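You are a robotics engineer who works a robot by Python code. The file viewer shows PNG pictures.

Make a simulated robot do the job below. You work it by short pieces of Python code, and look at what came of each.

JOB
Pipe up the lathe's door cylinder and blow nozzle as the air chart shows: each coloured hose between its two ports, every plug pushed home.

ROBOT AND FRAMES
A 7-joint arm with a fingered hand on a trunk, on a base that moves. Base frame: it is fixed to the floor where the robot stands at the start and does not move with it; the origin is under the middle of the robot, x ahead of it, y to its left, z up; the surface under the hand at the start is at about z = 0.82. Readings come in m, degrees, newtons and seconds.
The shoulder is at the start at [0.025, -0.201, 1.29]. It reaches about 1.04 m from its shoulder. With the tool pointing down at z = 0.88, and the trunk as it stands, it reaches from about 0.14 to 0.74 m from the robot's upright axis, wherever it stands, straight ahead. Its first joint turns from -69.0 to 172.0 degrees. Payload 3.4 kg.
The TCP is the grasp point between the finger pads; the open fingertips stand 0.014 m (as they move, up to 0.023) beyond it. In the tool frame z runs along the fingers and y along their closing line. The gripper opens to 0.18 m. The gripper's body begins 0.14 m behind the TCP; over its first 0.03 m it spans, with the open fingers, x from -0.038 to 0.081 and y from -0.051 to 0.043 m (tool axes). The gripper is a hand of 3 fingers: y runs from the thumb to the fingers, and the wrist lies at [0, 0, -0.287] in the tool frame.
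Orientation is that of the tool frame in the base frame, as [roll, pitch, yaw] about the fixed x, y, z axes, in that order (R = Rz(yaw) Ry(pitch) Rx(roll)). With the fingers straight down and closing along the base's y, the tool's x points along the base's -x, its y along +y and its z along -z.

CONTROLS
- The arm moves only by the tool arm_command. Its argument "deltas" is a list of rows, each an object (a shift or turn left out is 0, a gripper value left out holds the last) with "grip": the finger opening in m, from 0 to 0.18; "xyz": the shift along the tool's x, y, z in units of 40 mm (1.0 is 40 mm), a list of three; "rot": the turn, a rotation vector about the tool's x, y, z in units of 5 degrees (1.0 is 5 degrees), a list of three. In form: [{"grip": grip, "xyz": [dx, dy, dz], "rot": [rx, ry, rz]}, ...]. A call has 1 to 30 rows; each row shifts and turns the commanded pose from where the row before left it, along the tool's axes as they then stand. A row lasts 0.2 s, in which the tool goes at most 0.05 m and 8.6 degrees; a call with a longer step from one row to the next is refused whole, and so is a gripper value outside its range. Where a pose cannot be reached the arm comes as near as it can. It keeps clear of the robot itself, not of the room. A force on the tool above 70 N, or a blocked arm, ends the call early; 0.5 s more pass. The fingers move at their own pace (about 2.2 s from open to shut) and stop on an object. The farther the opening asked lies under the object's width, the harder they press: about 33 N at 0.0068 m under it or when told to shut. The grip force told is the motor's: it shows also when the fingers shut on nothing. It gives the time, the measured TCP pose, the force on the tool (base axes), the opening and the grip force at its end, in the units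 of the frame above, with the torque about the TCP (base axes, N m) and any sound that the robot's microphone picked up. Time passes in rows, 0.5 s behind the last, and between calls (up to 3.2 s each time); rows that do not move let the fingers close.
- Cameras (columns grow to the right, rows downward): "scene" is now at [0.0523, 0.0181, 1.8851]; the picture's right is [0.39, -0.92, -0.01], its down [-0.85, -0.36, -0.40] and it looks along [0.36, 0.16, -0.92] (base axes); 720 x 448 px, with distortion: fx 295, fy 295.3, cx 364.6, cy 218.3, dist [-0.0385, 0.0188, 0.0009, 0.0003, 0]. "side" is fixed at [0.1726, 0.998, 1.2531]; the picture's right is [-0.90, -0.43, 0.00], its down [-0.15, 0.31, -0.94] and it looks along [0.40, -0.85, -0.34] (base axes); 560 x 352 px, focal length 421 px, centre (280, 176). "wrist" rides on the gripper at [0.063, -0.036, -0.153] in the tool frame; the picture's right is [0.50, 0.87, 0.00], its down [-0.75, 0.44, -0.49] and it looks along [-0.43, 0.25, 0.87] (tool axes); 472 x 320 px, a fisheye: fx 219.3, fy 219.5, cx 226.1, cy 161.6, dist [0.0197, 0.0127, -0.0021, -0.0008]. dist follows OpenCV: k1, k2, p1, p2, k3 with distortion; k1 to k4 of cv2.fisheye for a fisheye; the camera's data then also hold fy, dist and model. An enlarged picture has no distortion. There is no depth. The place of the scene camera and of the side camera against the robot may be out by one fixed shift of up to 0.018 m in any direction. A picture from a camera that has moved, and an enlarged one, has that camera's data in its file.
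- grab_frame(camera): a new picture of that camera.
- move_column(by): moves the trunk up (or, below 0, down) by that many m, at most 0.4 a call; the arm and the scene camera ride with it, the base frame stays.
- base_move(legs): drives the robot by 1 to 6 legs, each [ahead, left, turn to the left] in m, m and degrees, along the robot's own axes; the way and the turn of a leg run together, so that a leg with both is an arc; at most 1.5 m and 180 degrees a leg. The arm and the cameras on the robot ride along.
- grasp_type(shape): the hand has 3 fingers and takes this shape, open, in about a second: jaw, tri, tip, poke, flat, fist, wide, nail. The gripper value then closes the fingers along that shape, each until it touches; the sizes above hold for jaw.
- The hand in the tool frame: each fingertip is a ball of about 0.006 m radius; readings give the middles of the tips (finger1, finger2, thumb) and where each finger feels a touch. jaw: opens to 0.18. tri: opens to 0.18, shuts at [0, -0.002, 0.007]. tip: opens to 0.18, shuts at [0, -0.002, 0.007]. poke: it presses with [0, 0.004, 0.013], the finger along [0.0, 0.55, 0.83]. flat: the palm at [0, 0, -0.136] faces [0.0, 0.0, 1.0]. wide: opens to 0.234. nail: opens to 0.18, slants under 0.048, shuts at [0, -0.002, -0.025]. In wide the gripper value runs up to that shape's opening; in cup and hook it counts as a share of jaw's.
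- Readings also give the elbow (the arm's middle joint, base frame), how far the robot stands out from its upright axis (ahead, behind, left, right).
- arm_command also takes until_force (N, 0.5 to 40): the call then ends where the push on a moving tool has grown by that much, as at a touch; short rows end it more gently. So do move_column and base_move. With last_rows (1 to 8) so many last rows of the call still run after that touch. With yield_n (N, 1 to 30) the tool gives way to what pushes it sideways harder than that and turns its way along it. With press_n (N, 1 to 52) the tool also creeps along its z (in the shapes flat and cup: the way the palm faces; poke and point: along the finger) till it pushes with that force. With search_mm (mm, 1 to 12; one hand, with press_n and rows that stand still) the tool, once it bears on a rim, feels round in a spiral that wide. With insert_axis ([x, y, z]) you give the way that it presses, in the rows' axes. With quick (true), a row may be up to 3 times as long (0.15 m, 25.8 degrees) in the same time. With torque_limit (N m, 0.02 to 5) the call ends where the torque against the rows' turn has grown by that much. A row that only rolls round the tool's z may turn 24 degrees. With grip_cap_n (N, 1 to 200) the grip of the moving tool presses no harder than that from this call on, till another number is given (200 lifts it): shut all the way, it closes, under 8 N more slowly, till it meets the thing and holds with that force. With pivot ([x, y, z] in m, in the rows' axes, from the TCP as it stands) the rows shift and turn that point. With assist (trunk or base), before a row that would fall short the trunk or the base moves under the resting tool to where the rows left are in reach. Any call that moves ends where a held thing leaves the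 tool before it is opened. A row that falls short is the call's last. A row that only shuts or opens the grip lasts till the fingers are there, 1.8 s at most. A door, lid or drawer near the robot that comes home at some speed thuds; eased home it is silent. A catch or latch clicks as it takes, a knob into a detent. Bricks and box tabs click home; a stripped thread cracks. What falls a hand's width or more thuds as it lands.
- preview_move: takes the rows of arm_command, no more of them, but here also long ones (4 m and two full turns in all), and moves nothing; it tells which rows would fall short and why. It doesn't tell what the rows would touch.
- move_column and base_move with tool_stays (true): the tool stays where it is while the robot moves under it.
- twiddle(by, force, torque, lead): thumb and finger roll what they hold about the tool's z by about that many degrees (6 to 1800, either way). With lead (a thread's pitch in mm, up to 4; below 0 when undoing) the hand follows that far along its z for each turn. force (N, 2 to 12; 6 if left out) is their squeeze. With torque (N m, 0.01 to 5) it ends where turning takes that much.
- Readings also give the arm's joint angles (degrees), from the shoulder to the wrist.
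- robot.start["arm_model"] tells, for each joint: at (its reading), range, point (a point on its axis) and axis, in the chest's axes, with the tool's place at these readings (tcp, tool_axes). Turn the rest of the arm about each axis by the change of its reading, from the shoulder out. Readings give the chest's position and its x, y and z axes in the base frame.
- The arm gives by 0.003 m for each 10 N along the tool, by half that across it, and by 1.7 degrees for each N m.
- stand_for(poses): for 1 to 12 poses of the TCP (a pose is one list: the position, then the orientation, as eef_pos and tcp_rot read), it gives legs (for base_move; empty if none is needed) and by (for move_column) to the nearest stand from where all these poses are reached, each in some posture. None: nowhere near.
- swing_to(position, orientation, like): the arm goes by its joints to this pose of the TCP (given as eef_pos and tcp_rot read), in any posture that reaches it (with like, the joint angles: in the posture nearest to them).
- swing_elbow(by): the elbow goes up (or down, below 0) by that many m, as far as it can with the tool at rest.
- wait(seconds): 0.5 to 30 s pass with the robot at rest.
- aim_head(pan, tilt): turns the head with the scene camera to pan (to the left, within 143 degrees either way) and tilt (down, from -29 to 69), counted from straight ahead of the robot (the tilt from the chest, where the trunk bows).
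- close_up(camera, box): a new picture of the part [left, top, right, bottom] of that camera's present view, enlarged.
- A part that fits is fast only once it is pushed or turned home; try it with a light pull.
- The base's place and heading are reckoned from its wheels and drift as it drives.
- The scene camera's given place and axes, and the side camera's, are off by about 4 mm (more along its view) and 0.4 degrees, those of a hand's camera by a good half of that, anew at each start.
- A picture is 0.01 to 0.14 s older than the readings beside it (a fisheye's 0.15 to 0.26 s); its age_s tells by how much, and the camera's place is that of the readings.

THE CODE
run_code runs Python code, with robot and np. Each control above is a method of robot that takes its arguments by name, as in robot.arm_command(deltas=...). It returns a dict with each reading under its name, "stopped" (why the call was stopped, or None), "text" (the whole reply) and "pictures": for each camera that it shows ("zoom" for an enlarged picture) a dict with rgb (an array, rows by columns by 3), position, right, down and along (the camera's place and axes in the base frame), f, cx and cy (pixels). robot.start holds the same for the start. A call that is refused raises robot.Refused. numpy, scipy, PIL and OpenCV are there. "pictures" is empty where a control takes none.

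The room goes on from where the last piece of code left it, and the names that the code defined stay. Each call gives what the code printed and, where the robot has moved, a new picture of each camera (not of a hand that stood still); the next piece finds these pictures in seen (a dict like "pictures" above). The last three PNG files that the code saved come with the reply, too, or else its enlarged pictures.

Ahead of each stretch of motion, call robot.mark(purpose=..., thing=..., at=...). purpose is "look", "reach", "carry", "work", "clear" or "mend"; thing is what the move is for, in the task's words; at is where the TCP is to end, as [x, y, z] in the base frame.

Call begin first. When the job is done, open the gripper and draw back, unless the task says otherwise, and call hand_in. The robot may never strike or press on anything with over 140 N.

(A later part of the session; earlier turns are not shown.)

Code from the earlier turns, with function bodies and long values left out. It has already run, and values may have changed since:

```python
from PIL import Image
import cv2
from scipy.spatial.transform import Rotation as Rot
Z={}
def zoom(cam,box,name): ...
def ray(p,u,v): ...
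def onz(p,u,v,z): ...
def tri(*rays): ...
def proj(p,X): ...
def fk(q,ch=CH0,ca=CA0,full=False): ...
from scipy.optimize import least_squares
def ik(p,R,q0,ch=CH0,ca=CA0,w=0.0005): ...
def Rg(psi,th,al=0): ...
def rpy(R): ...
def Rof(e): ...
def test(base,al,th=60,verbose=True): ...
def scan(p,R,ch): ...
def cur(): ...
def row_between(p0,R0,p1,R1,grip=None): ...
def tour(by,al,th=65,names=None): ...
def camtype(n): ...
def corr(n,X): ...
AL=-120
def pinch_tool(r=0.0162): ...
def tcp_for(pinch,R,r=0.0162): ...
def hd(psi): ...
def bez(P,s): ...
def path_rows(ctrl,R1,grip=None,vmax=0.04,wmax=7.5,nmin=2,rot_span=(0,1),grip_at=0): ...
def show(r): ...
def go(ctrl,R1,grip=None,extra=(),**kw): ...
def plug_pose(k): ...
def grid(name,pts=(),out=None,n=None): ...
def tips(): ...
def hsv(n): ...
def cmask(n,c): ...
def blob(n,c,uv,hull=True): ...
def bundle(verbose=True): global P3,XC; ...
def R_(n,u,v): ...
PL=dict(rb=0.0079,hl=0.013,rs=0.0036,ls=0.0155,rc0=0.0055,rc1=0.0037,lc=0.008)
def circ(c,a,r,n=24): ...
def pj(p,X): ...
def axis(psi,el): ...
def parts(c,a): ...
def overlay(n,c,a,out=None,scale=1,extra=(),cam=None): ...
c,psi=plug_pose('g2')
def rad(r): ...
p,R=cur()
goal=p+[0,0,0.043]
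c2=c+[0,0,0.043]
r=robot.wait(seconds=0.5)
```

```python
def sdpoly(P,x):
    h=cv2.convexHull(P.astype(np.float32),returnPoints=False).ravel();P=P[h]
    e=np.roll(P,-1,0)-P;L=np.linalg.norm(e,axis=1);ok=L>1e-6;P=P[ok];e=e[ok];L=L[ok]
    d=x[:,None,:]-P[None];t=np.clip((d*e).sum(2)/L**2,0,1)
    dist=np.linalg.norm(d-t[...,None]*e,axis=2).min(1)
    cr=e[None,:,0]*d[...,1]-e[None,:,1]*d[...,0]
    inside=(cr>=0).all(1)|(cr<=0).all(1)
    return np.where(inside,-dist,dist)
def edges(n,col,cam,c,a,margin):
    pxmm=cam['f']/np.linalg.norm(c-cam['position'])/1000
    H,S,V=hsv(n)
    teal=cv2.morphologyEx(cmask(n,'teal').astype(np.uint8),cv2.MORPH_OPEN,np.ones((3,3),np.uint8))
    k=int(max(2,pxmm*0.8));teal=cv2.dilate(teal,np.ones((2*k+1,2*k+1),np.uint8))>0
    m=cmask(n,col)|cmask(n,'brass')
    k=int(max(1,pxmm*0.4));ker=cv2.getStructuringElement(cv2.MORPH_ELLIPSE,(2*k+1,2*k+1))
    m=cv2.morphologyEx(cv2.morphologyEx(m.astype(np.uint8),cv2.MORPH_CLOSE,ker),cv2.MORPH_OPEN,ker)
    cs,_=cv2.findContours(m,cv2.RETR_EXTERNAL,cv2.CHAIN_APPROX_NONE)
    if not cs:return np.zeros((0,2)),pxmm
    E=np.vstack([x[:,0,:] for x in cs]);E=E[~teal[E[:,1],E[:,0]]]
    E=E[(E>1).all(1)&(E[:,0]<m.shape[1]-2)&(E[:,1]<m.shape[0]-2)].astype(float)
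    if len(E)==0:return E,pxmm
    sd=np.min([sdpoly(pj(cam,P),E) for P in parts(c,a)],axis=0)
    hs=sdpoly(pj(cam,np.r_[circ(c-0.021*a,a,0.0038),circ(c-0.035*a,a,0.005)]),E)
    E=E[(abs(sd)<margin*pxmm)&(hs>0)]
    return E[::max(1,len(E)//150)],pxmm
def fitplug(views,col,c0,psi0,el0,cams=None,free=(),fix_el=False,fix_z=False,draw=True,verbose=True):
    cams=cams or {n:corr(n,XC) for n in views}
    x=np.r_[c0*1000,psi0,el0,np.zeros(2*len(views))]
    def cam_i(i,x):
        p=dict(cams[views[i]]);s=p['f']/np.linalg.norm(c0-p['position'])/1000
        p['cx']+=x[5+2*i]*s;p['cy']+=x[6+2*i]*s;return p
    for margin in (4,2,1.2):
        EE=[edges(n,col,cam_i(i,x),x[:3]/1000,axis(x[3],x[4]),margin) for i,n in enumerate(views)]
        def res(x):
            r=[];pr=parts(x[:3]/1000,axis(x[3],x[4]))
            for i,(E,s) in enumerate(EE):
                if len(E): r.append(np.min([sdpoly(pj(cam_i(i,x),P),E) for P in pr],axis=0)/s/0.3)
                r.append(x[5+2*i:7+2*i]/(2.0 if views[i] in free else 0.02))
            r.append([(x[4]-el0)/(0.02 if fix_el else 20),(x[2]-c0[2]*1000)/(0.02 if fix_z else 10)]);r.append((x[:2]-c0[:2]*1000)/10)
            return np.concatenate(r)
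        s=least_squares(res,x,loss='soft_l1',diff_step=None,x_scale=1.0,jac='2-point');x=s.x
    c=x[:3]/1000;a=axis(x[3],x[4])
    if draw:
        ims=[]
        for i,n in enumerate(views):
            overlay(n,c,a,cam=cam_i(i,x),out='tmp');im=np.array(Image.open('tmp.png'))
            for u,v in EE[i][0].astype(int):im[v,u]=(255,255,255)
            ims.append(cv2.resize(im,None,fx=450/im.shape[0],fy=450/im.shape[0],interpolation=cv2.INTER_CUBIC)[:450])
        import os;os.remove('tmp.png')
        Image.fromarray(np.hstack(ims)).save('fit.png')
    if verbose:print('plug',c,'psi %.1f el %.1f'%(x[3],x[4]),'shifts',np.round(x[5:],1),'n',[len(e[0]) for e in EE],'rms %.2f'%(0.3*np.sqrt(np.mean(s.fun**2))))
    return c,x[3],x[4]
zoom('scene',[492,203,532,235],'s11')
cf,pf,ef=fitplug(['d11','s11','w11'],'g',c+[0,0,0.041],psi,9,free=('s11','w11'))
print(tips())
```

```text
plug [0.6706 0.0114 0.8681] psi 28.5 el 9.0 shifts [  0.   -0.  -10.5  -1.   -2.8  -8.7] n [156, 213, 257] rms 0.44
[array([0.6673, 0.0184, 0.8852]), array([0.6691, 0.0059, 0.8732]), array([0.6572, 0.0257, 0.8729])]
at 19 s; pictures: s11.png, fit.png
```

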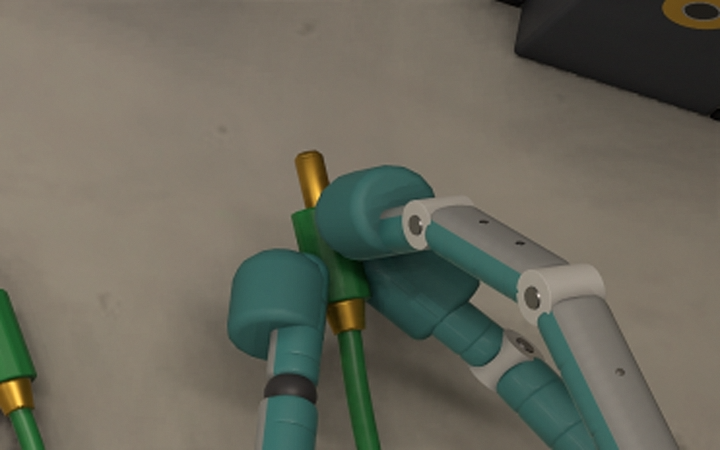

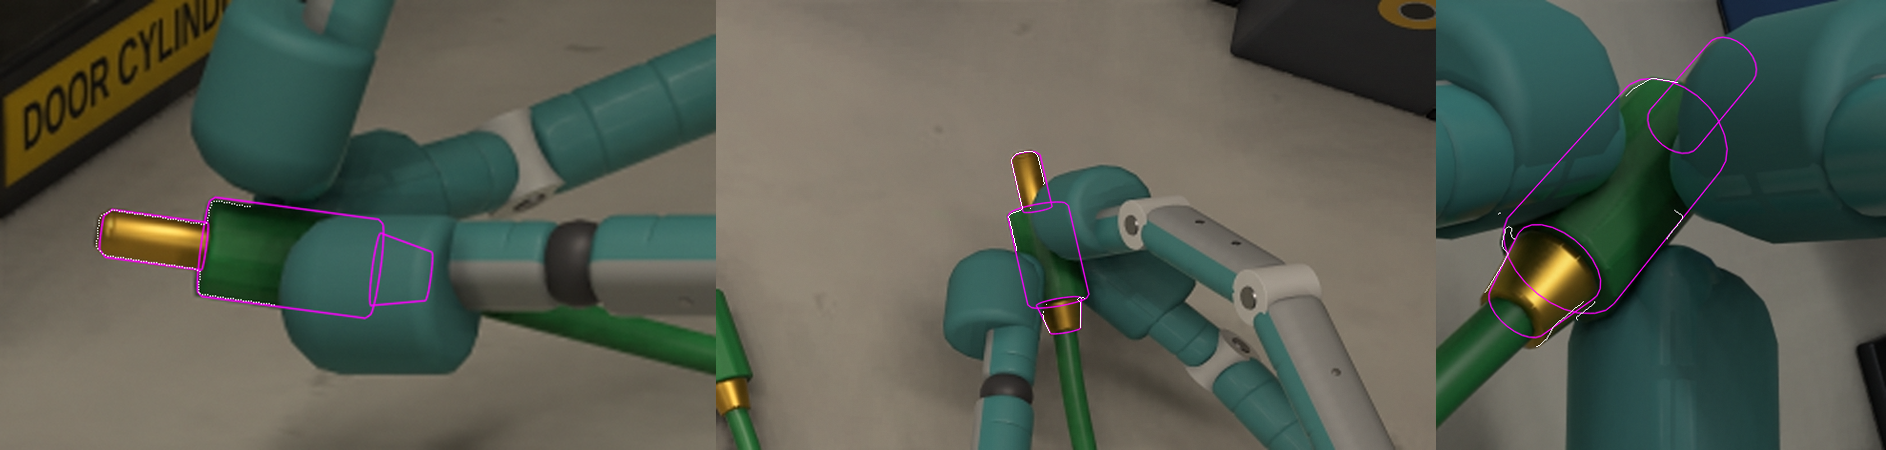

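```python
PL.update(rc0=0.0059,rc1=0.0042,ls=0.0158)
def fitplug(views,col,c0,psi0,el0,cams=None,sh=None,fix_el=False,fix_z=False,draw=True,verbose=True,margins=(4,2,1.2)):
    cams=cams or {n:corr(n,XC) for n in views};sh=sh or {}
    x=np.r_[c0*1000,psi0,el0,np.zeros(2*len(views))]
    def cam_i(i,x):
        p=dict(cams[views[i]]);s=p['f']/np.linalg.norm(c0-p['position'])/1000
        p['cx']+=x[5+2*i]*s;p['cy']+=x[6+2*i]*s;return p
    for margin in margins:
        EE=[edges(n,col,cam_i(i,x),x[:3]/1000,axis(x[3],x[4]),margin) for i,n in enumerate(views)]
        def res(x):
            r=[];pr=parts(x[:3]/1000,axis(x[3],x[4]))
            for i,(E,s) in enumerate(EE):
                if len(E):
                    d=np.min([sdpoly(pj(cam_i(i,x),P),E) for P in pr],axis=0)/s/0.3
                    r.append(np.sign(d)*np.sqrt(2*(np.sqrt(1+d*d)-1))*np.sqrt(min(1,20/len(E))))
                r.append(x[5+2*i:7+2*i]/sh.get(views[i],0.02))
            r.append([(x[4]-el0)/(0.02 if fix_el else 20),(x[2]-c0[2]*1000)/(0.02 if fix_z else 10)]);r.append((x[:2]-c0[:2]*1000)/10)
            return np.concatenate(r)
        s=least_squares(lambda y:res(x+y),np.zeros(len(x)),jac=lambda y:np.array([(res(x+y+0.02*e)-res(x+y-0.02*e))/0.04 for e in np.eye(len(x))]).T,max_nfev=25);x=x+s.x
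    c=x[:3]/1000;a=axis(x[3],x[4])
    if draw:
        ims=[]
        for i,n in enumerate(views):
            im=Z[n]['rgb'].copy();p=cam_i(i,x)
            for u,v in EE[i][0].astype(int):im[v,u]=(255,255,255)
            uv=pj(p,c+0.008*a)[0];hw=max(34*EE[i][1],60);k=450/(2*hw)
            M=np.array([[k,0,225-k*uv[0]],[0,k,225-k*uv[1]]]);im=cv2.warpAffine(im,M,(450,450),flags=cv2.INTER_CUBIC)
            for P in parts(c,a):
                h=cv2.convexHull((pj(p,P)*k+M[:,2]).astype(np.float32));cv2.polylines(im,[np.round(h*8).astype(np.int32)],True,(255,0,255),1,cv2.LINE_AA,3)
            ims.append(im)
        Image.fromarray(np.hstack(ims)).save('fit.png')
    if verbose:print('plug',c,'psi %.1f el %.1f'%(x[3],x[4]),'shifts',np.round(x[5:],1),'n',[len(e[0]) for e in EE],'cost %.1f'%s.cost)
    return c,x[3],x[4]
cf,pf,ef=fitplug(['d11','s11','w11'],'g',c+[0,0,0.041],psi,9,sh={'s11':2,'w11':1.0,'d11':0.5})
p,R=cur();print('in tool',R.T@(cf-p),R.T@axis(pf,ef))
```

```text
plug [0.6668 0.0198 0.8712] psi 27.4 el 7.4 shifts [ 0.5 -0.4 -2.   0.3 -0.1 -0.5] n [156, 207, 241] cost 45.5
in tool [-0.0045 -0.0041  0.0125] [0.4389 0.313  0.8423]
at 19 s; pictures: fit.png
```

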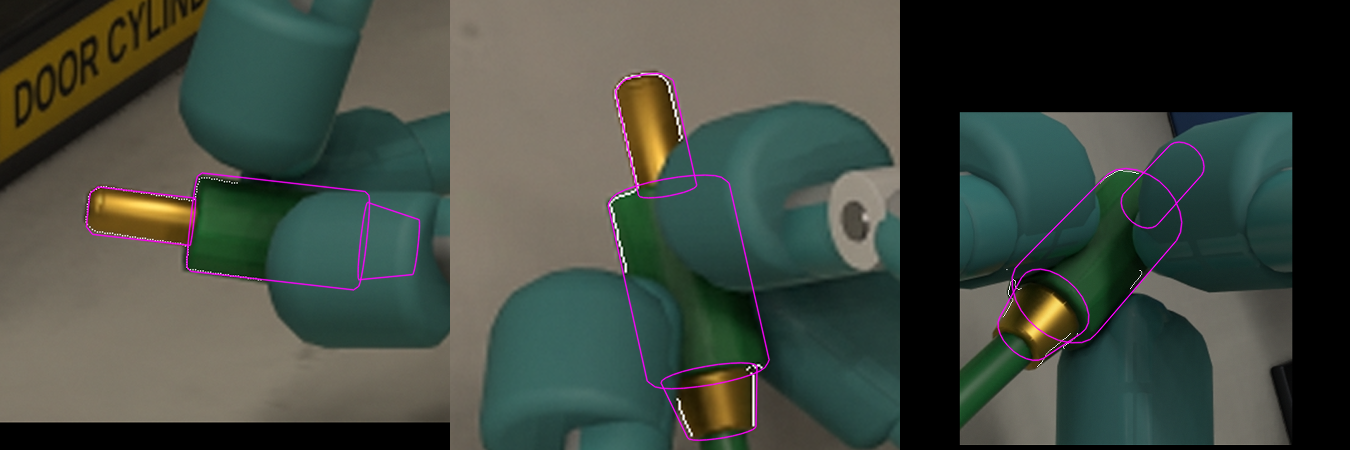

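```python
PSI=1.9;NOSE=0.0288
def Rax(psi,el): return Rot.from_euler('yz',[-el,psi],degrees=True).as_matrix()
def pose_for_nose(c,psi,el,target,psi1=None,el1=0):
    p,R=cur();dR=Rax(PSI if psi1 is None else psi1,el1)@Rax(psi,el).T
    nose=c+NOSE*axis(psi,el)
    return np.array(target)+dR@(p-nose),dR@R
STILL=[{},{}]
tgt=P3['OPEN']-0.010*hd(PSI)
goal,R1=pose_for_nose(cf,pf,ef,tgt)
robot.mark(purpose='carry',thing='green hose plug to door cylinder OPEN',at=[float(x) for x in goal])
r=go([goal-0.03*hd(PSI),goal],R1,vmax=0.016,wmax=4,extra=[{'xyz':[0,0,0]}]);print(rad(r))
def zoom_at(cam,X,half_mm,name):
    p=dict(seen_now[cam]);uv=proj(p,X);s=p['f']/np.linalg.norm(X-p['position'])/1000
    h=half_mm*s;H,W=p['rgb'].shape[:2];w=h*(1 if cam=='wrist' else W/H)
    return zoom(cam,[float(np.clip(uv[0]-w,0,W)),float(np.clip(uv[1]-h,0,H)),float(np.clip(uv[0]+w,0,W)),float(np.clip(uv[1]+h,0,H))],name)
def look3(X,tag,hs=(32,45,40)):
    global seen_now
    seen_now={k:robot.grab_frame(camera=k)['pictures'][k] for k in ('side','scene','wrist')}
    zoom_at('side',X+[-0.008,-0.008,-0.001],hs[0],'d'+tag);zoom_at('scene',X+[-0.01,-0.008,0],hs[1],'s'+tag);zoom_at('wrist',X,hs[2],'w'+tag)
look3(tgt-0.01*hd(PSI),'12')
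```

```text
stopped : None | clock : 21.6 | eef_pos : [0.7317, -0.0584, 0.8827] | tcp_rot : [141.9, -47.4, 51.5] | ft_force : [-0.1, 0.2, -0.5] | torque : [-0.02, 0.01, 0.0] | width : 0.0143 | finger_force : 3.0 | fingertips : [[0.0057, 0.0033, 0.0064], [-0.0103, 0.0058, 0.0075], [-0.0001, -0.0132, 0.007]] | touch : [None, [-0.0098, 0.0022, 0.0077], [-0.0034, -0.0101, 0.0081]] | joint angles : [14.0, 39.3, -18.0, 97.3, 22.9, -41.3, 81.9] | elbow : [0.1257, -0.1087, 0.997] | joints allow a turn about the tool's z of : [240.0, -360.0] | 
  rows 11 err mm [-1.4  2.3 -1.3] rot err [-0.14 -0.3  -0.4 ]
radial [ 6.6 11.8 13.2] lateral [ 0.  -0.1 -0.1] z [6.4 7.5 7. ]
at 22 s; pictures: scene, wrist, side, d12.png, s12.png, w12.png
```

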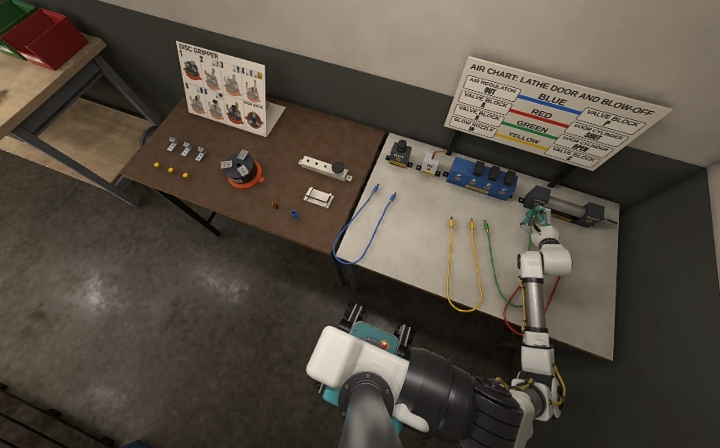

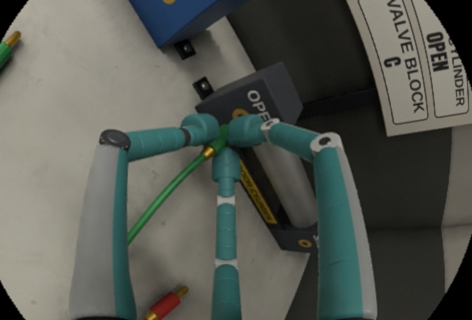

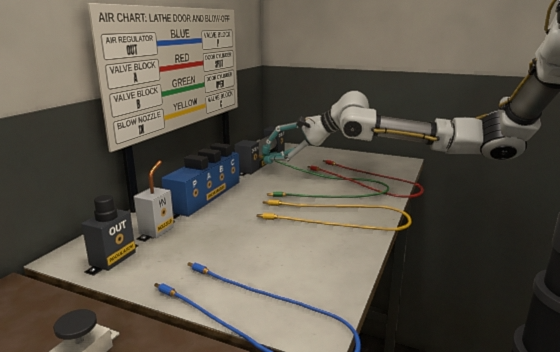

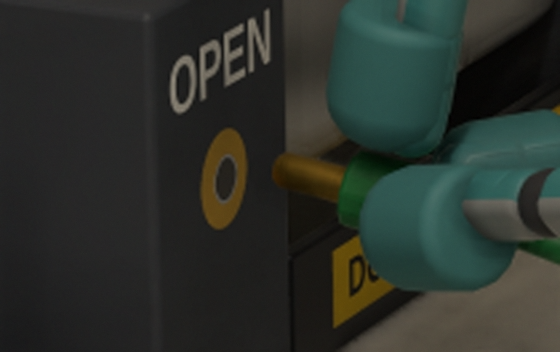

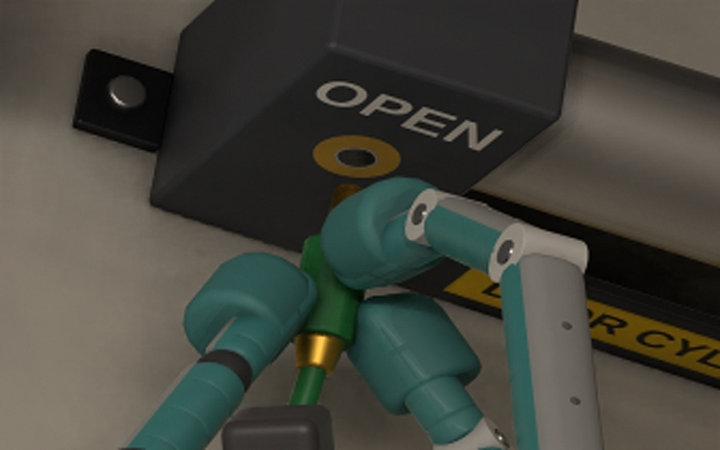

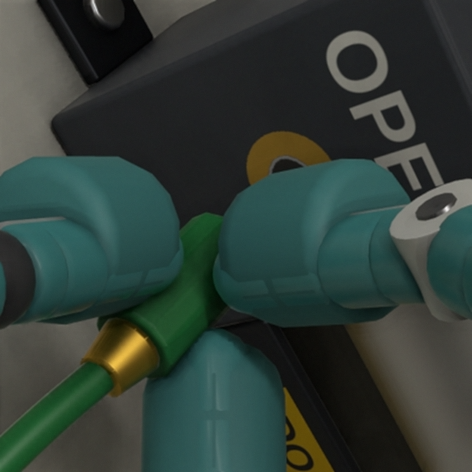

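```python
RR=0.0099
def ringcam(n,port,verbose=True,cam=None,tol=(6,2,1)):
    cam=dict(cam or corr(n,XC));X=P3[port];s=cam['f']/np.linalg.norm(X-cam['position'])/1000
    H,S,V=hsv(n);m=cmask(n,'brass').astype(np.uint8)
    k=int(max(2,s*0.8));teal=cv2.dilate(cv2.morphologyEx(cmask(n,'teal').astype(np.uint8),cv2.MORPH_OPEN,np.ones((3,3),np.uint8)),np.ones((2*k+1,2*k+1),np.uint8))>0
    cs,_=cv2.findContours(m,cv2.RETR_EXTERNAL,cv2.CHAIN_APPROX_NONE)
    P=pj(cam,circ(X,hd(PSI),RR,48));uv=pj(cam,X)[0]
    cs=[x for x in cs if cv2.contourArea(x)>15*s*s]
    x=min(cs,key=lambda x:np.linalg.norm(x[:,0].mean(0)-uv))
    E=x[:,0];E=E[~teal[E[:,1],E[:,0]]].astype(float)
    d=np.zeros(3)
    for t in tol:
        E2=E[abs(sdpoly(P+d[:2]*s,E)/s-d[2])<t]
        o=least_squares(lambda d:np.r_[(sdpoly(P+d[:2]*s,E2)/s-d[2])/0.2,d[2]/0.02],d,loss='soft_l1',jac='3-point',diff_step=None,x_scale=1);d=o.x
    cam['cx']+=d[0]*s;cam['cy']+=d[1]*s
    if verbose:print(n,'ring shift mm',np.round(d,2),'n',len(E2),len(E),'rms %.2f'%(0.2*np.sqrt(np.mean(o.fun**2))))
    return cam
def rel(c,psi,el,port):
    a=hd(PSI);l=hd(PSI+90);d=c+NOSE*axis(psi,el)-P3[port]
    print('nose rel. port: ahead %.1f left %.1f up %.1f mm; yaw %.1f pitch %.1f'%(d@a*1000,d@l*1000,d[2]*1000,psi-PSI,el));return d
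cams={n:ringcam(n,'OPEN') for n in ('d12','s12','w12')}
c0=tgt-NOSE*hd(PSI)
cf,pf,ef=fitplug(['d12','s12','w12'],'g',c0,PSI,3,cams=cams,sh={'d12':0.2,'s12':0.2,'w12':0.6});rel(cf,pf,ef,'OPEN')
p,R=cur();print('in tool',R.T@(cf-p),R.T@axis(pf,ef))
x=fitplug(['d12','s12'],'g',cf,pf,ef,cams=cams,draw=False);rel(*x,'OPEN')
```

```text
d12 ring shift mm [-0.05 -0.24 -0.07] n 223 223 rms 0.08
s12 ring shift mm [ 0.29  0.21 -0.12] n 197 197 rms 0.15
w12 ring shift mm [ 0.67 -0.23 -0.01] n 114 153 rms 0.06
plug [ 0.7394 -0.0577  0.8729] psi 2.7 el 7.2 shifts [ 0.6  0.2  0.  -0.4  0.  -0.8] n [231, 154, 149] cost 57.2
nose rel. port: ahead -11.1 left 1.3 up 4.3 mm; yaw 0.8 pitch 7.2
in tool [-0.0036 -0.0021  0.0118] [0.5347 0.3439 0.7719]
plug [ 0.7402 -0.0577  0.8728] psi 3.0 el 7.7 shifts [ 0.  0.  0. -0.] n [175, 154] cost 28.9
nose rel. port: ahead -10.4 left 1.5 up 4.5 mm; yaw 1.1 pitch 7.7
at 22 s; pictures: fit.png
```

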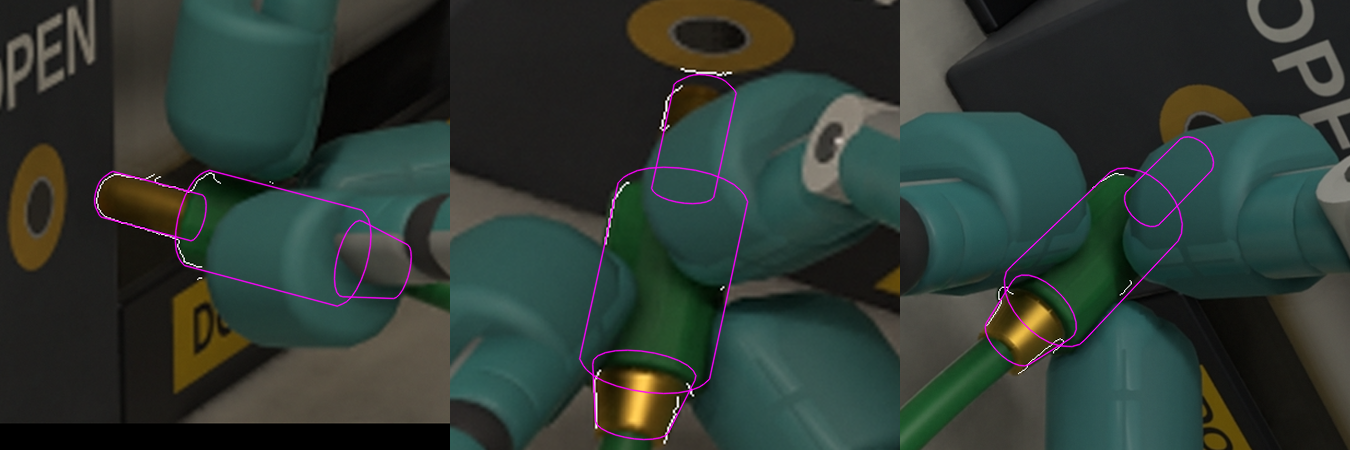

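```python
cf=(cf+x[0])/2;pf=(pf+x[1])/2;ef=(ef+x[2])/2
tgt=P3['OPEN']-0.004*hd(PSI)
goal,R1=pose_for_nose(cf,pf,ef,tgt)
robot.mark(purpose='carry',thing='green hose plug to door cylinder OPEN',at=[float(x) for x in goal])
r=go([goal],R1,vmax=0.005,wmax=3,extra=[{'xyz':[0,0,0]}]);print(rad(r))
def measure(port,col,tag,ahead,el0=0,psi0=None,views='dsw',hs=(32,45,40),off=(0,0,0)):
    tgt=P3[port]+ahead*hd(PSI)+np.array(off);psi0=PSI if psi0 is None else psi0
    look3(tgt-0.01*hd(PSI),tag,hs)
    cams={}
    for v in views:
        n=v+tag
        try: cams[n]=ringcam(n,port)
        except Exception as e: print(n,'no ring',e);cams[n]=corr(n,XC)
    x=fitplug(list(cams),col,tgt-NOSE*axis(psi0,el0),psi0,el0,cams=cams,sh={'d'+tag:0.2,'s'+tag:0.2,'w'+tag:0.6});rel(*x,port)
    p,R=cur();print('in tool',R.T@(x[0]-p),R.T@axis(x[1],x[2]))
    return x,cams
(cf,pf,ef),cams=measure('OPEN','g','13',-0.004,2)
```

```text
stopped : None | clock : 22.9 | eef_pos : [0.7379, -0.0598, 0.8838] | tcp_rot : [149.6, -42.1, 45.6] | ft_force : [0.1, 1.3, -0.4] | torque : [0.03, -0.01, -0.01] | width : 0.0143 | finger_force : 2.8 | fingertips : [[0.0057, 0.0033, 0.0064], [-0.0103, 0.0058, 0.0075], [-0.0001, -0.0132, 0.007]] | touch : [None, [-0.0094, 0.0027, 0.0086], [-0.0037, -0.0092, 0.0085]] | joint angles : [21.1, 41.4, -22.6, 95.7, 28.9, -50.7, 82.0] | elbow : [0.1562, -0.1144, 1.0179] | joints allow a turn about the tool's z of : [230.0, -360.0] | 
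  rows 5 err mm [-1.7 -0.9  0.7] rot err [-0.    0.13  0.48]
radial [ 6.6 11.8 13.2] lateral [ 0.  -0.1 -0.1] z [6.4 7.5 7. ]
d13 ring shift mm [-0.04 -0.25 -0.06] n 201 394 rms 0.15
s13 ring shift mm [0.57 0.28 0.  ] n 122 207 rms 0.17
w13 ring shift mm [ 0.08 -0.9  -0.  ] n 101 129 rms 0.05
plug [ 0.7451 -0.0585  0.8726] psi 5.1 el 5.0 shifts [ 0.   0.1  0.1  0.2  0.6 -2.4] n [220, 83, 149] cost 52.8
nose rel. port: ahead -5.4 left 1.5 up 2.9 mm; yaw 3.2 pitch 5.0
in tool [-0.0031 -0.0026  0.0128] [0.6203 0.3345 0.7095]
at 23 s; pictures: scene, wrist, side, s13.png, w13.png, fit.png
```

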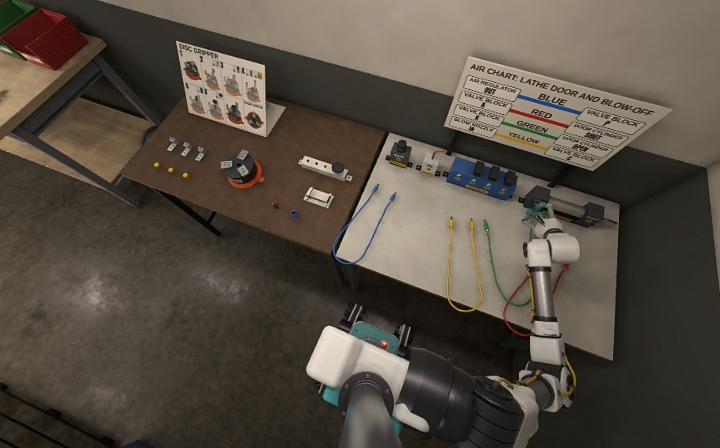

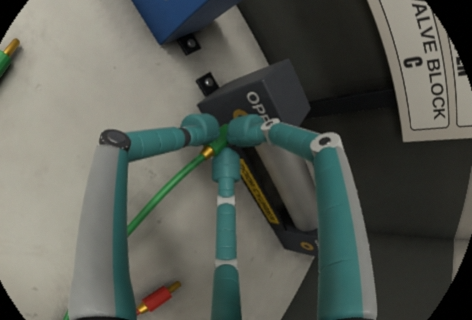

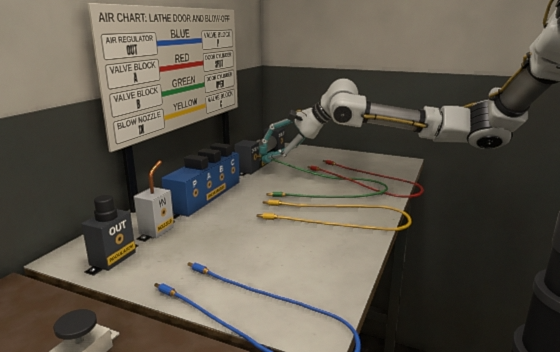

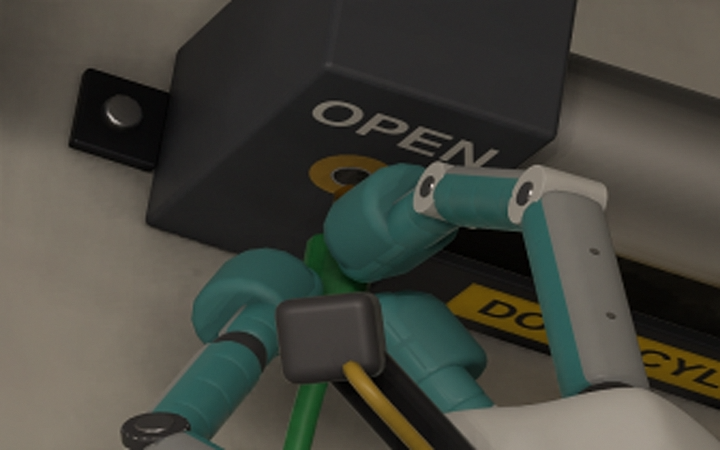

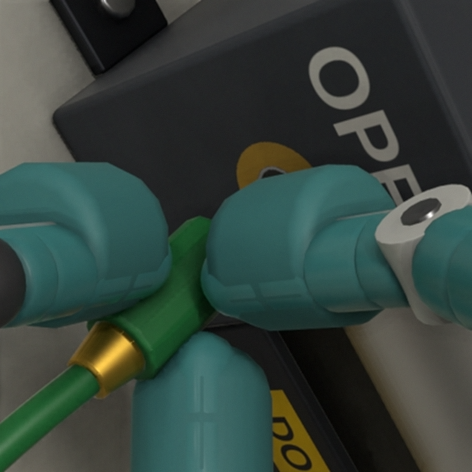

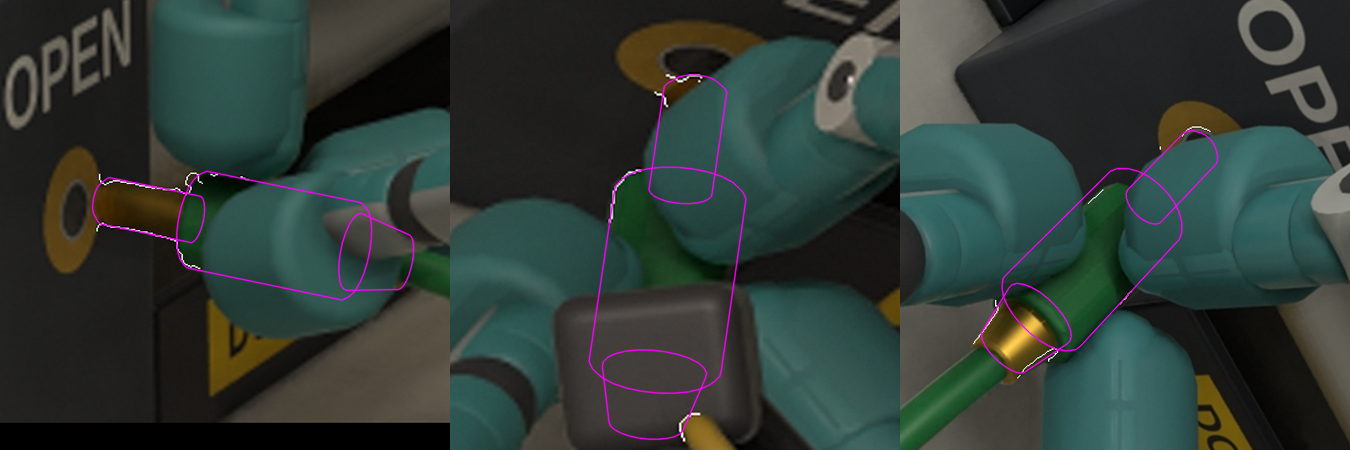

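```python
EXCL={'port':None}
def edges(n,col,cam,c,a,margin):
    pxmm=cam['f']/np.linalg.norm(c-cam['position'])/1000
    key=(n,col,id(Z[n]))
    if key not in ECACHE:
        H,S,V=hsv(n)
        teal=cv2.morphologyEx(cmask(n,'teal').astype(np.uint8),cv2.MORPH_OPEN,np.ones((3,3),np.uint8))
        k=int(max(2,pxmm*0.8));teal=cv2.dilate(teal,np.ones((2*k+1,2*k+1),np.uint8))>0
        k=int(max(1,pxmm*0.3));ker=cv2.getStructuringElement(cv2.MORPH_ELLIPSE,(2*k+1,2*k+1))
        out=[]
        for m in [cmask(n,col)|cmask(n,'brass')]+([cmask(n,'brass')] if col!='y' and n[0]!='d' else []):
            m=cv2.morphologyEx(cv2.morphologyEx(m.astype(np.uint8),cv2.MORPH_CLOSE,ker),cv2.MORPH_OPEN,ker)
            cs,_=cv2.findContours(m,cv2.RETR_EXTERNAL,cv2.CHAIN_APPROX_NONE)
            E=np.vstack([x[:,0,:] for x in cs]) if cs else np.zeros((0,2),int);E=E[~teal[E[:,1],E[:,0]]]
            out.append(E[(E>1).all(1)&(E[:,0]<m.shape[1]-2)&(E[:,1]<m.shape[0]-2)].astype(float))
        ECACHE[key]=out
    res=[];pr=[pj(cam,P) for P in parts(c,a)]
    for j,E in enumerate(ECACHE[key]):
        if len(E)==0:continue
        sd=np.min([sdpoly(P,E) for P in pr],axis=0) if j==0 else sdpoly(pr[2],E)
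        ok=(abs(sd)<margin*pxmm)&(sdpoly(pj(cam,np.r_[circ(c-0.0215*a,a,0.0036),circ(c-0.035*a,a,0.005)]),E)>0)
        if EXCL['port']: ok&=sdpoly(pj(cam,circ(P3[EXCL['port']],hd(PSI),RR,32)),E)>0.8*pxmm
        E=E[ok];E=E[::max(1,len(E)//100)];res.append(np.c_[E,np.full(len(E),j)])
    return (np.vstack(res) if res else np.zeros((0,3))),pxmm
ECACHE={}
def fitplug(views,col,c0,psi0,el0,cams=None,sh=None,fix_el=False,fix_z=False,draw=True,verbose=True,margins=(4,2,1.0)):
    cams=cams or {n:corr(n,XC) for n in views};sh=sh or {}
    x=np.r_[c0*1000,psi0,el0,np.zeros(2*len(views))]
    def cam_i(i,x):
        p=dict(cams[views[i]]);s=p['f']/np.linalg.norm(c0-p['position'])/1000
        p['cx']+=x[5+2*i]*s;p['cy']+=x[6+2*i]*s;return p
    for margin in margins:
        EE=[edges(n,col,cam_i(i,x),x[:3]/1000,axis(x[3],x[4]),margin) for i,n in enumerate(views)]
        def res(x):
            r=[];pr=parts(x[:3]/1000,axis(x[3],x[4]))
            for i,(E,s) in enumerate(EE):
                if len(E):
                    D=np.array([sdpoly(pj(cam_i(i,x),P),E[:,:2]) for P in pr])
                    d=np.where(E[:,2]==0,D.min(0),D[2])/s/0.3
                    r.append(np.sign(d)*np.sqrt(np.log1p(d*d))*np.sqrt(min(1,25/len(E))))
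                r.append(x[5+2*i:7+2*i]/sh.get(views[i],0.02))
            r.append([(x[4]-el0)/(0.02 if fix_el else 20),(x[2]-c0[2]*1000)/(0.02 if fix_z else 10)]);r.append((x[:2]-c0[:2]*1000)/10)
            return np.concatenate(r)
        s=least_squares(lambda y:res(x+y),np.zeros(len(x)),jac=lambda y:np.array([(res(x+y+0.02*e)-res(x+y-0.02*e))/0.04 for e in np.eye(len(x))]).T,max_nfev=30);x=x+s.x
    c=x[:3]/1000;a=axis(x[3],x[4])
    if draw:
        ims=[]
        for i,n in enumerate(views):
            im=Z[n]['rgb'].copy();p=cam_i(i,x)
            for u,v,_ in EE[i][0].astype(int):im[v,u]=(255,255,255)
            uv=pj(p,c+0.008*a)[0];hw=max(30*EE[i][1],60);k=450/(2*hw)
            M=np.array([[k,0,225-k*uv[0]],[0,k,225-k*uv[1]]]);im=cv2.warpAffine(im,M,(450,450),flags=cv2.INTER_CUBIC)
            im=np.clip(255*(im/255.)**0.75,0,255).astype(np.uint8)
            for P in parts(c,a):
                h=cv2.convexHull((pj(p,P)*k+M[:,2]).astype(np.float32));cv2.polylines(im,[np.round(h*8).astype(np.int32)],True,(255,0,255),1,cv2.LINE_AA,3)
            ims.append(im)
        Image.fromarray(np.hstack(ims)).save('fit.png')
    if verbose:print('plug',c,'psi %.1f el %.1f'%(x[3],x[4]),'shifts',np.round(x[5:],1),'n',[len(e[0]) for e in EE],'cost %.1f'%s.cost)
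    return c,x[3],x[4]
EXCL['port']='OPEN'
c12={n:ringcam(n,'OPEN',False) for n in ('d12','s12','w12')}
x=fitplug(list(c12),'g',np.array([0.74,-0.0577,0.8729]),3,7,cams=c12,sh={'d12':0.2,'s12':0.2,'w12':0.6},draw=False);rel(*x,'OPEN')
x=fitplug(list(cams),'g',cf,3,6,cams=cams,sh={'d13':0.2,'s13':0.2,'w13':0.6});rel(*x,'OPEN')
p,R=cur();print('in tool',R.T@(x[0]-p),R.T@axis(x[1],x[2]))
```

```text
plug [ 0.7383 -0.0583  0.8721] psi 5.0 el 9.3 shifts [-0.   0.   0.   0.  -0.1 -0.3] n [112, 201, 216] cost 18.3
nose rel. port: ahead -12.5 left 2.0 up 4.5 mm; yaw 3.1 pitch 9.3
plug [ 0.745  -0.0587  0.8723] psi 4.5 el 5.3 shifts [ 0.   0.   0.  -0.1 -0.5  0.2] n [108, 69, 217] cost 22.4
nose rel. port: ahead -5.5 left 1.1 up 2.7 mm; yaw 2.6 pitch 5.3
in tool [-0.0035 -0.0026  0.0128] [0.6188 0.344  0.7063]
at 23 s; pictures: fit.png
```

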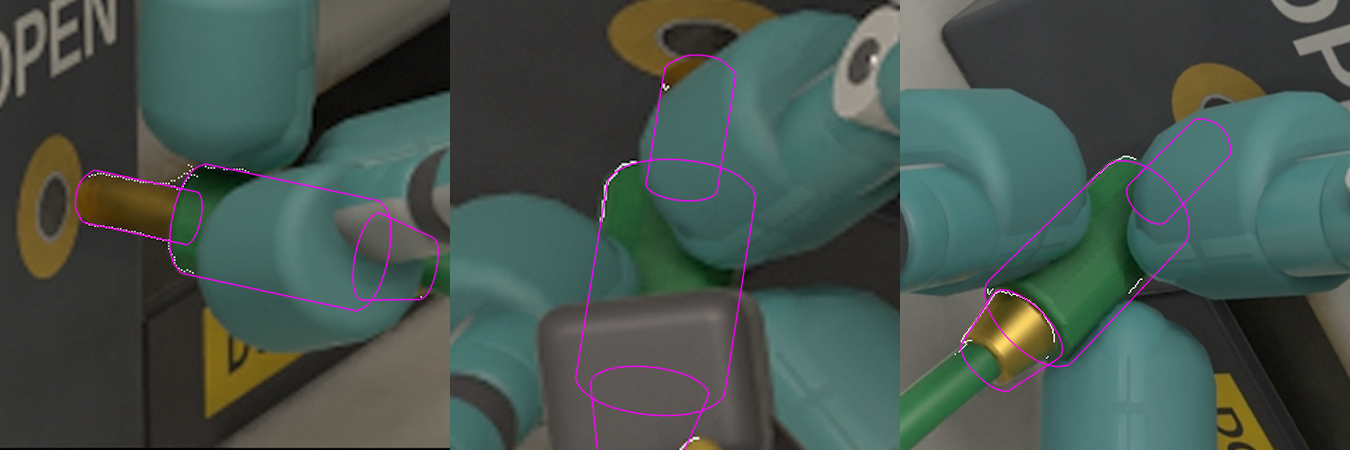

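```python
cf,pf,ef=x
def rows_via(poses,step=0.004,wmax=3,grip=None):
    p,R=cur();rows=[]
    for p1,R1 in poses:
        rv=Rot.from_matrix(R.T@R1).as_rotvec()
        n=int(max(1,np.ceil(np.linalg.norm(p1-p)/step),np.ceil(np.degrees(np.linalg.norm(rv))/wmax)))
        for i in range(n):
            rows.append(row_between(p+(p1-p)*i/n,R@Rot.from_rotvec(rv*i/n).as_matrix(),p+(p1-p)*(i+1)/n,R@Rot.from_rotvec(rv*(i+1)/n).as_matrix(),grip))
        p,R=p1,R1
    return rows
a=hd(PSI)
g1,R1=pose_for_nose(cf,pf,ef,P3['OPEN']-0.0025*a,el1=ef)
robot.mark(purpose='work',thing='green hose plug into door cylinder OPEN',at=[float(v) for v in g1+0.007*a])
r=robot.arm_command(deltas=rows_via([(g1,R1),(g1+0.007*a,R1)],step=0.002)+[{'xyz':[0,0,0]}]*2,until_force=2.5);show(r);print(rad(r))
(cf,pf,ef),cams=measure('OPEN','g','14',0.004,5)
```

```text
stopped : stopped in row 9: the held thing left the tool; the commanded pose is now the measured one | clock : 25.8 | eef_pos : [0.75, -0.0582, 0.8816] | tcp_rot : [149.4, -42.1, 42.7] | ft_force : [0.1, 1.0, 0.7] | mean force : [-1.34, -0.25, -0.35] | torque : [0.0, 0.0, -0.01] | width : 0.0114 | finger_force : 0.1 | fingertips : [[0.01, 0.0061, 0.0077], [-0.0103, 0.0058, 0.0075], [0.0001, -0.0128, 0.0087]] | joint angles : [22.4, 38.5, -22.8, 93.8, 24.5, -52.1, 84.7] | elbow : [0.1685, -0.1056, 1.0132] | joints allow a turn about the tool's z of : [230.0, -360.0] | stopped in row 9 : the held thing left the tool; the commanded pose is now the measured one | 
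radial [11.7 11.8 12.8] lateral [ 0.3 -0.1  0.1] z [7.7 7.5 8.7]
d14 ring shift mm [-0.05 -0.25 -0.06] n 223 223 rms 0.08
s14 ring shift mm [0.59 0.34 0.  ] n 71 97 rms 0.17
w14 ring shift mm [-0.04 -1.58 -0.01] n 98 113 rms 0.05
plug [ 0.7552 -0.0561  0.8701] psi 22.5 el 25.1 shifts [-0. -0.  0.  0.  0.  0.] n [54, 47, 0] cost 26.6
nose rel. port: ahead 0.6 left 11.2 up 10.1 mm; yaw 20.6 pitch 25.1
in tool [-0.0038 -0.0044  0.0114] [0.9149 0.1398 0.3786]
at 26 s; pictures: scene, wrist, side, s14.png, w14.png, fit.png
```

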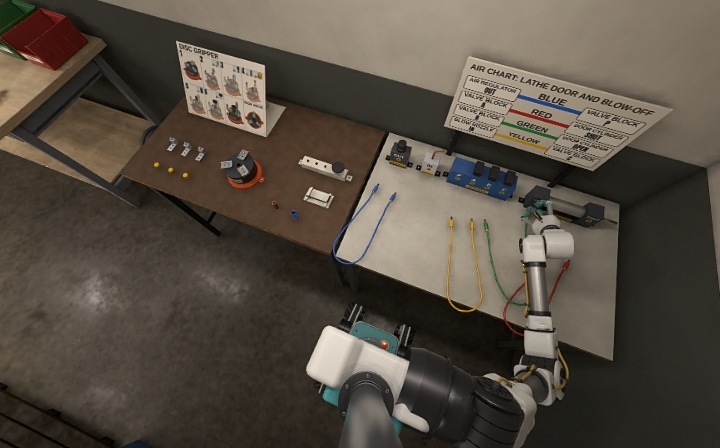

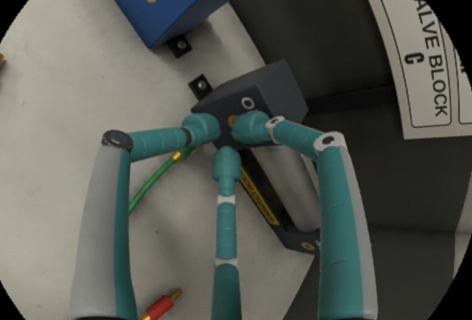

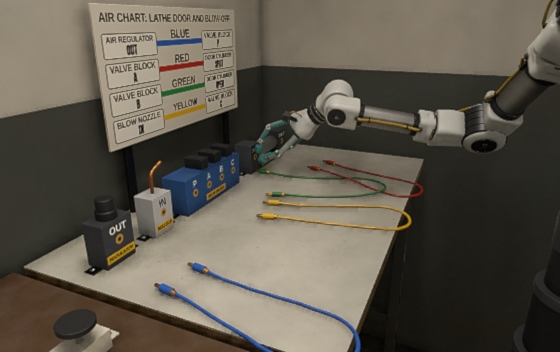

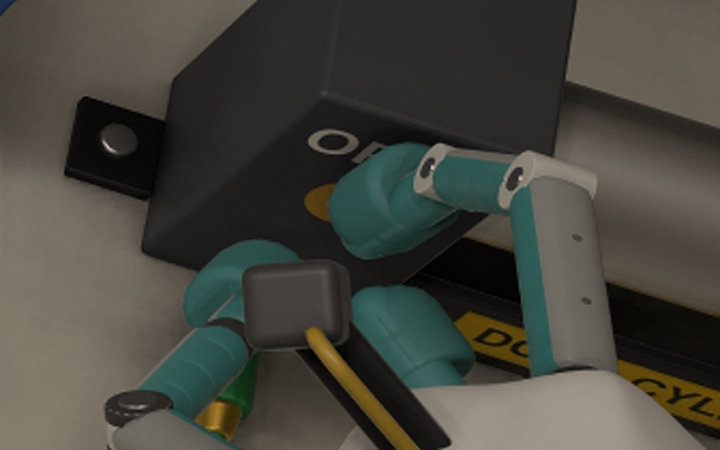

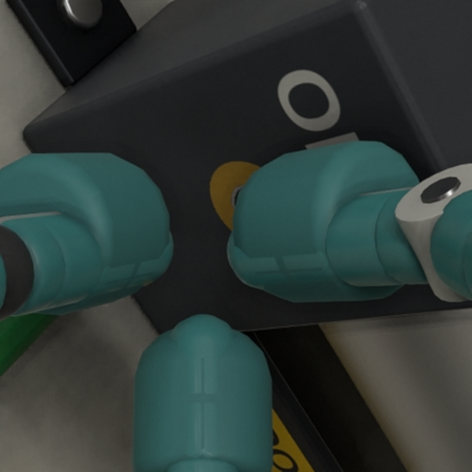

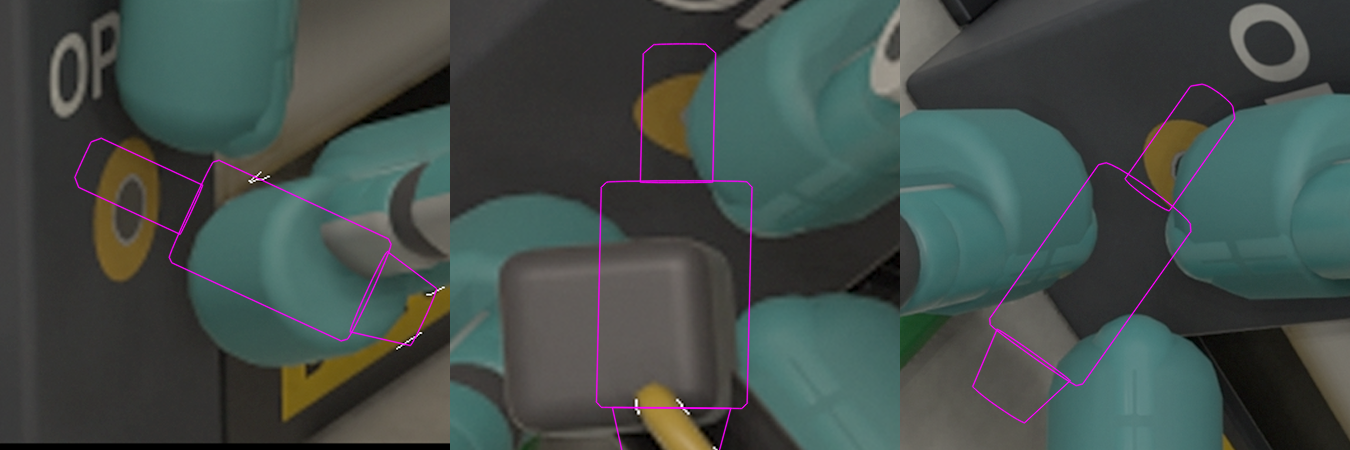

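```python
EXCL['port']=None
look3(np.array([0.735,-0.055,0.835]),'15',hs=(50,70,70))
```

```text
at 26 s; pictures: d15.png, s15.png, w15.png
```

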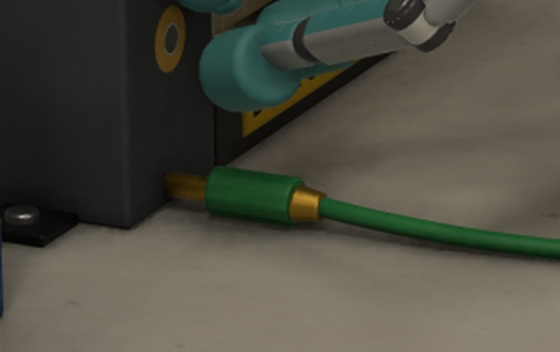

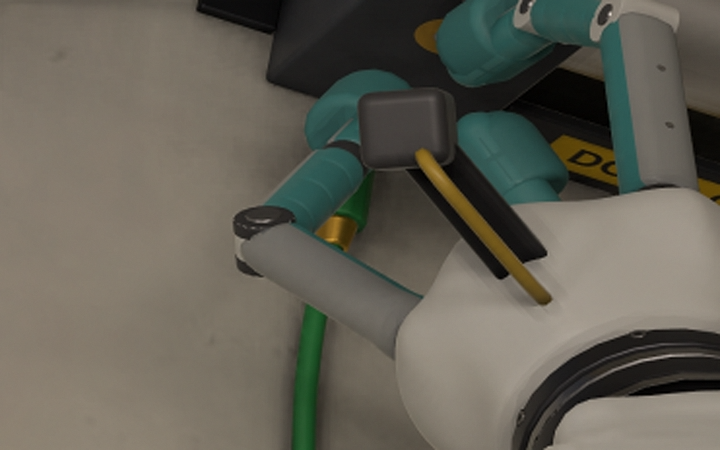

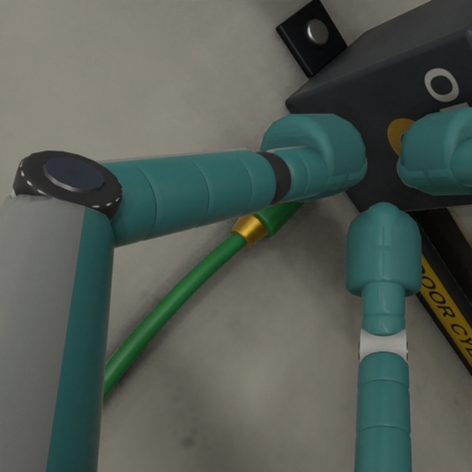

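```python
ZP=0.8300
cams={n:corr(n,XC) for n in ('d15','s15','w15')}
c0=onz(cams['d15'],254,196,ZP);print(c0)
c,psi,el=fitplug(list(cams),'g',c0,0,0,cams=cams,sh={'d15':0.3,'s15':1.0,'w15':1.0},fix_el=True)
print('nose',c+NOSE*hd(psi),(c+NOSE*hd(psi)-P3['OPEN'])@hd(PSI))
```

```text
[ 0.7508 -0.054   0.83  ]
plug [ 0.7495 -0.0525  0.8304] psi 1.8 el 0.0 shifts [-0.  -0.   0.7  1.2 -0.4 -1.2] n [112, 139, 102] cost 23.6
nose [ 0.7783 -0.0516  0.8304] -0.0006481095544200156
at 26 s; pictures: fit.png
```

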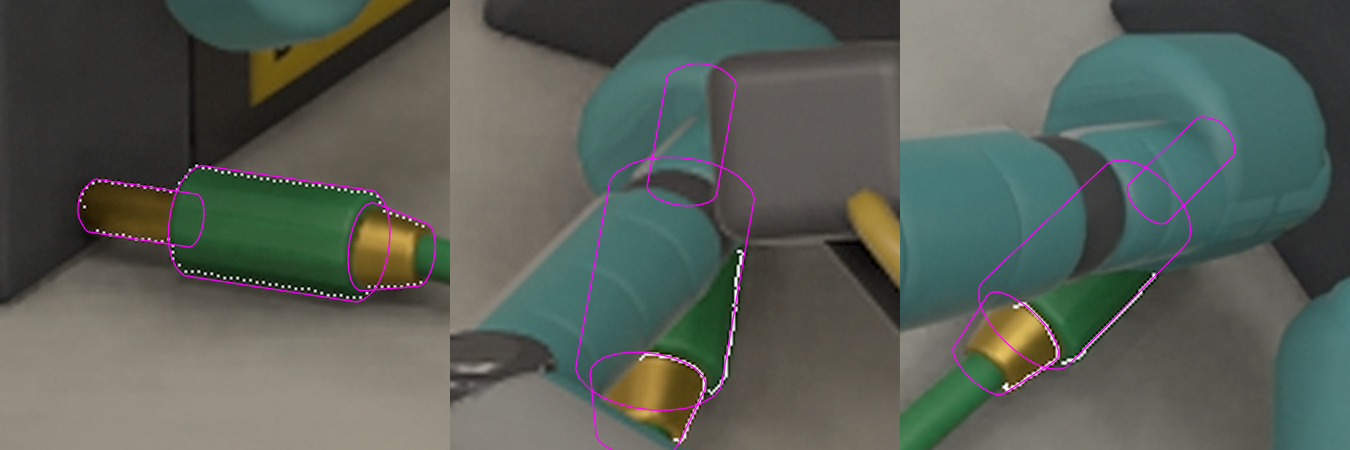

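```python
TH=66
R1=Rg(psi,TH,AL)
pin=c-0.0070*hd(psi);pin[2]=0.8282
goal=tcp_for(pin,R1,0.0163)
robot.mark(purpose='mend',thing='green hose plug',at=[float(v) for v in goal])
above=goal+[0,0,0.016]
r=go([cur()[0]+[-0.012,0,-0.002],above+[0,0,0.012],above],R1,0.026,vmax=0.008,wmax=3.5,rot_span=(0,0.9),extra=[{'xyz':[0,0,0]}]);print(rad(r))
look3(c,'16',hs=(32,45,35))
cams={n:corr(n,XC) for n in ('d16','w16')}
overlay('w16',c,axis(psi,0),extra=tips(),scale=1.5);overlay('d16',c,axis(psi,0),extra=tips(),scale=1.5)
```

```text
stopped : None | clock : 28.5 | eef_pos : [0.7391, -0.0552, 0.854] | tcp_rot : [131.9, -52.4, 56.5] | ft_force : [-0.3, -0.5, 0.0] | torque : [0.0, 0.02, -0.04] | width : 0.0259 | finger_force : 0.0 | fingertips : [[0.0168, 0.0101, 0.0073], [-0.0161, 0.0088, 0.007], [0.0005, -0.0193, 0.0079]] | joint angles : [10.3, 31.1, -15.1, 90.3, 9.6, -27.8, 84.9] | elbow : [0.1143, -0.0621, 0.9653] | joints allow a turn about the tool's z of : [250.0, -360.0] | 
  rows 8 err mm [-0.3 -2.4 -0.5] rot err [0.16 0.05 0.07]
radial [19.6 18.3 19.3] lateral [ 0.3 -0.4  0.5] z [7.3 7.  7.9]
at 28 s; pictures: scene, wrist, side, s16.png, w16.png, d16.png
```

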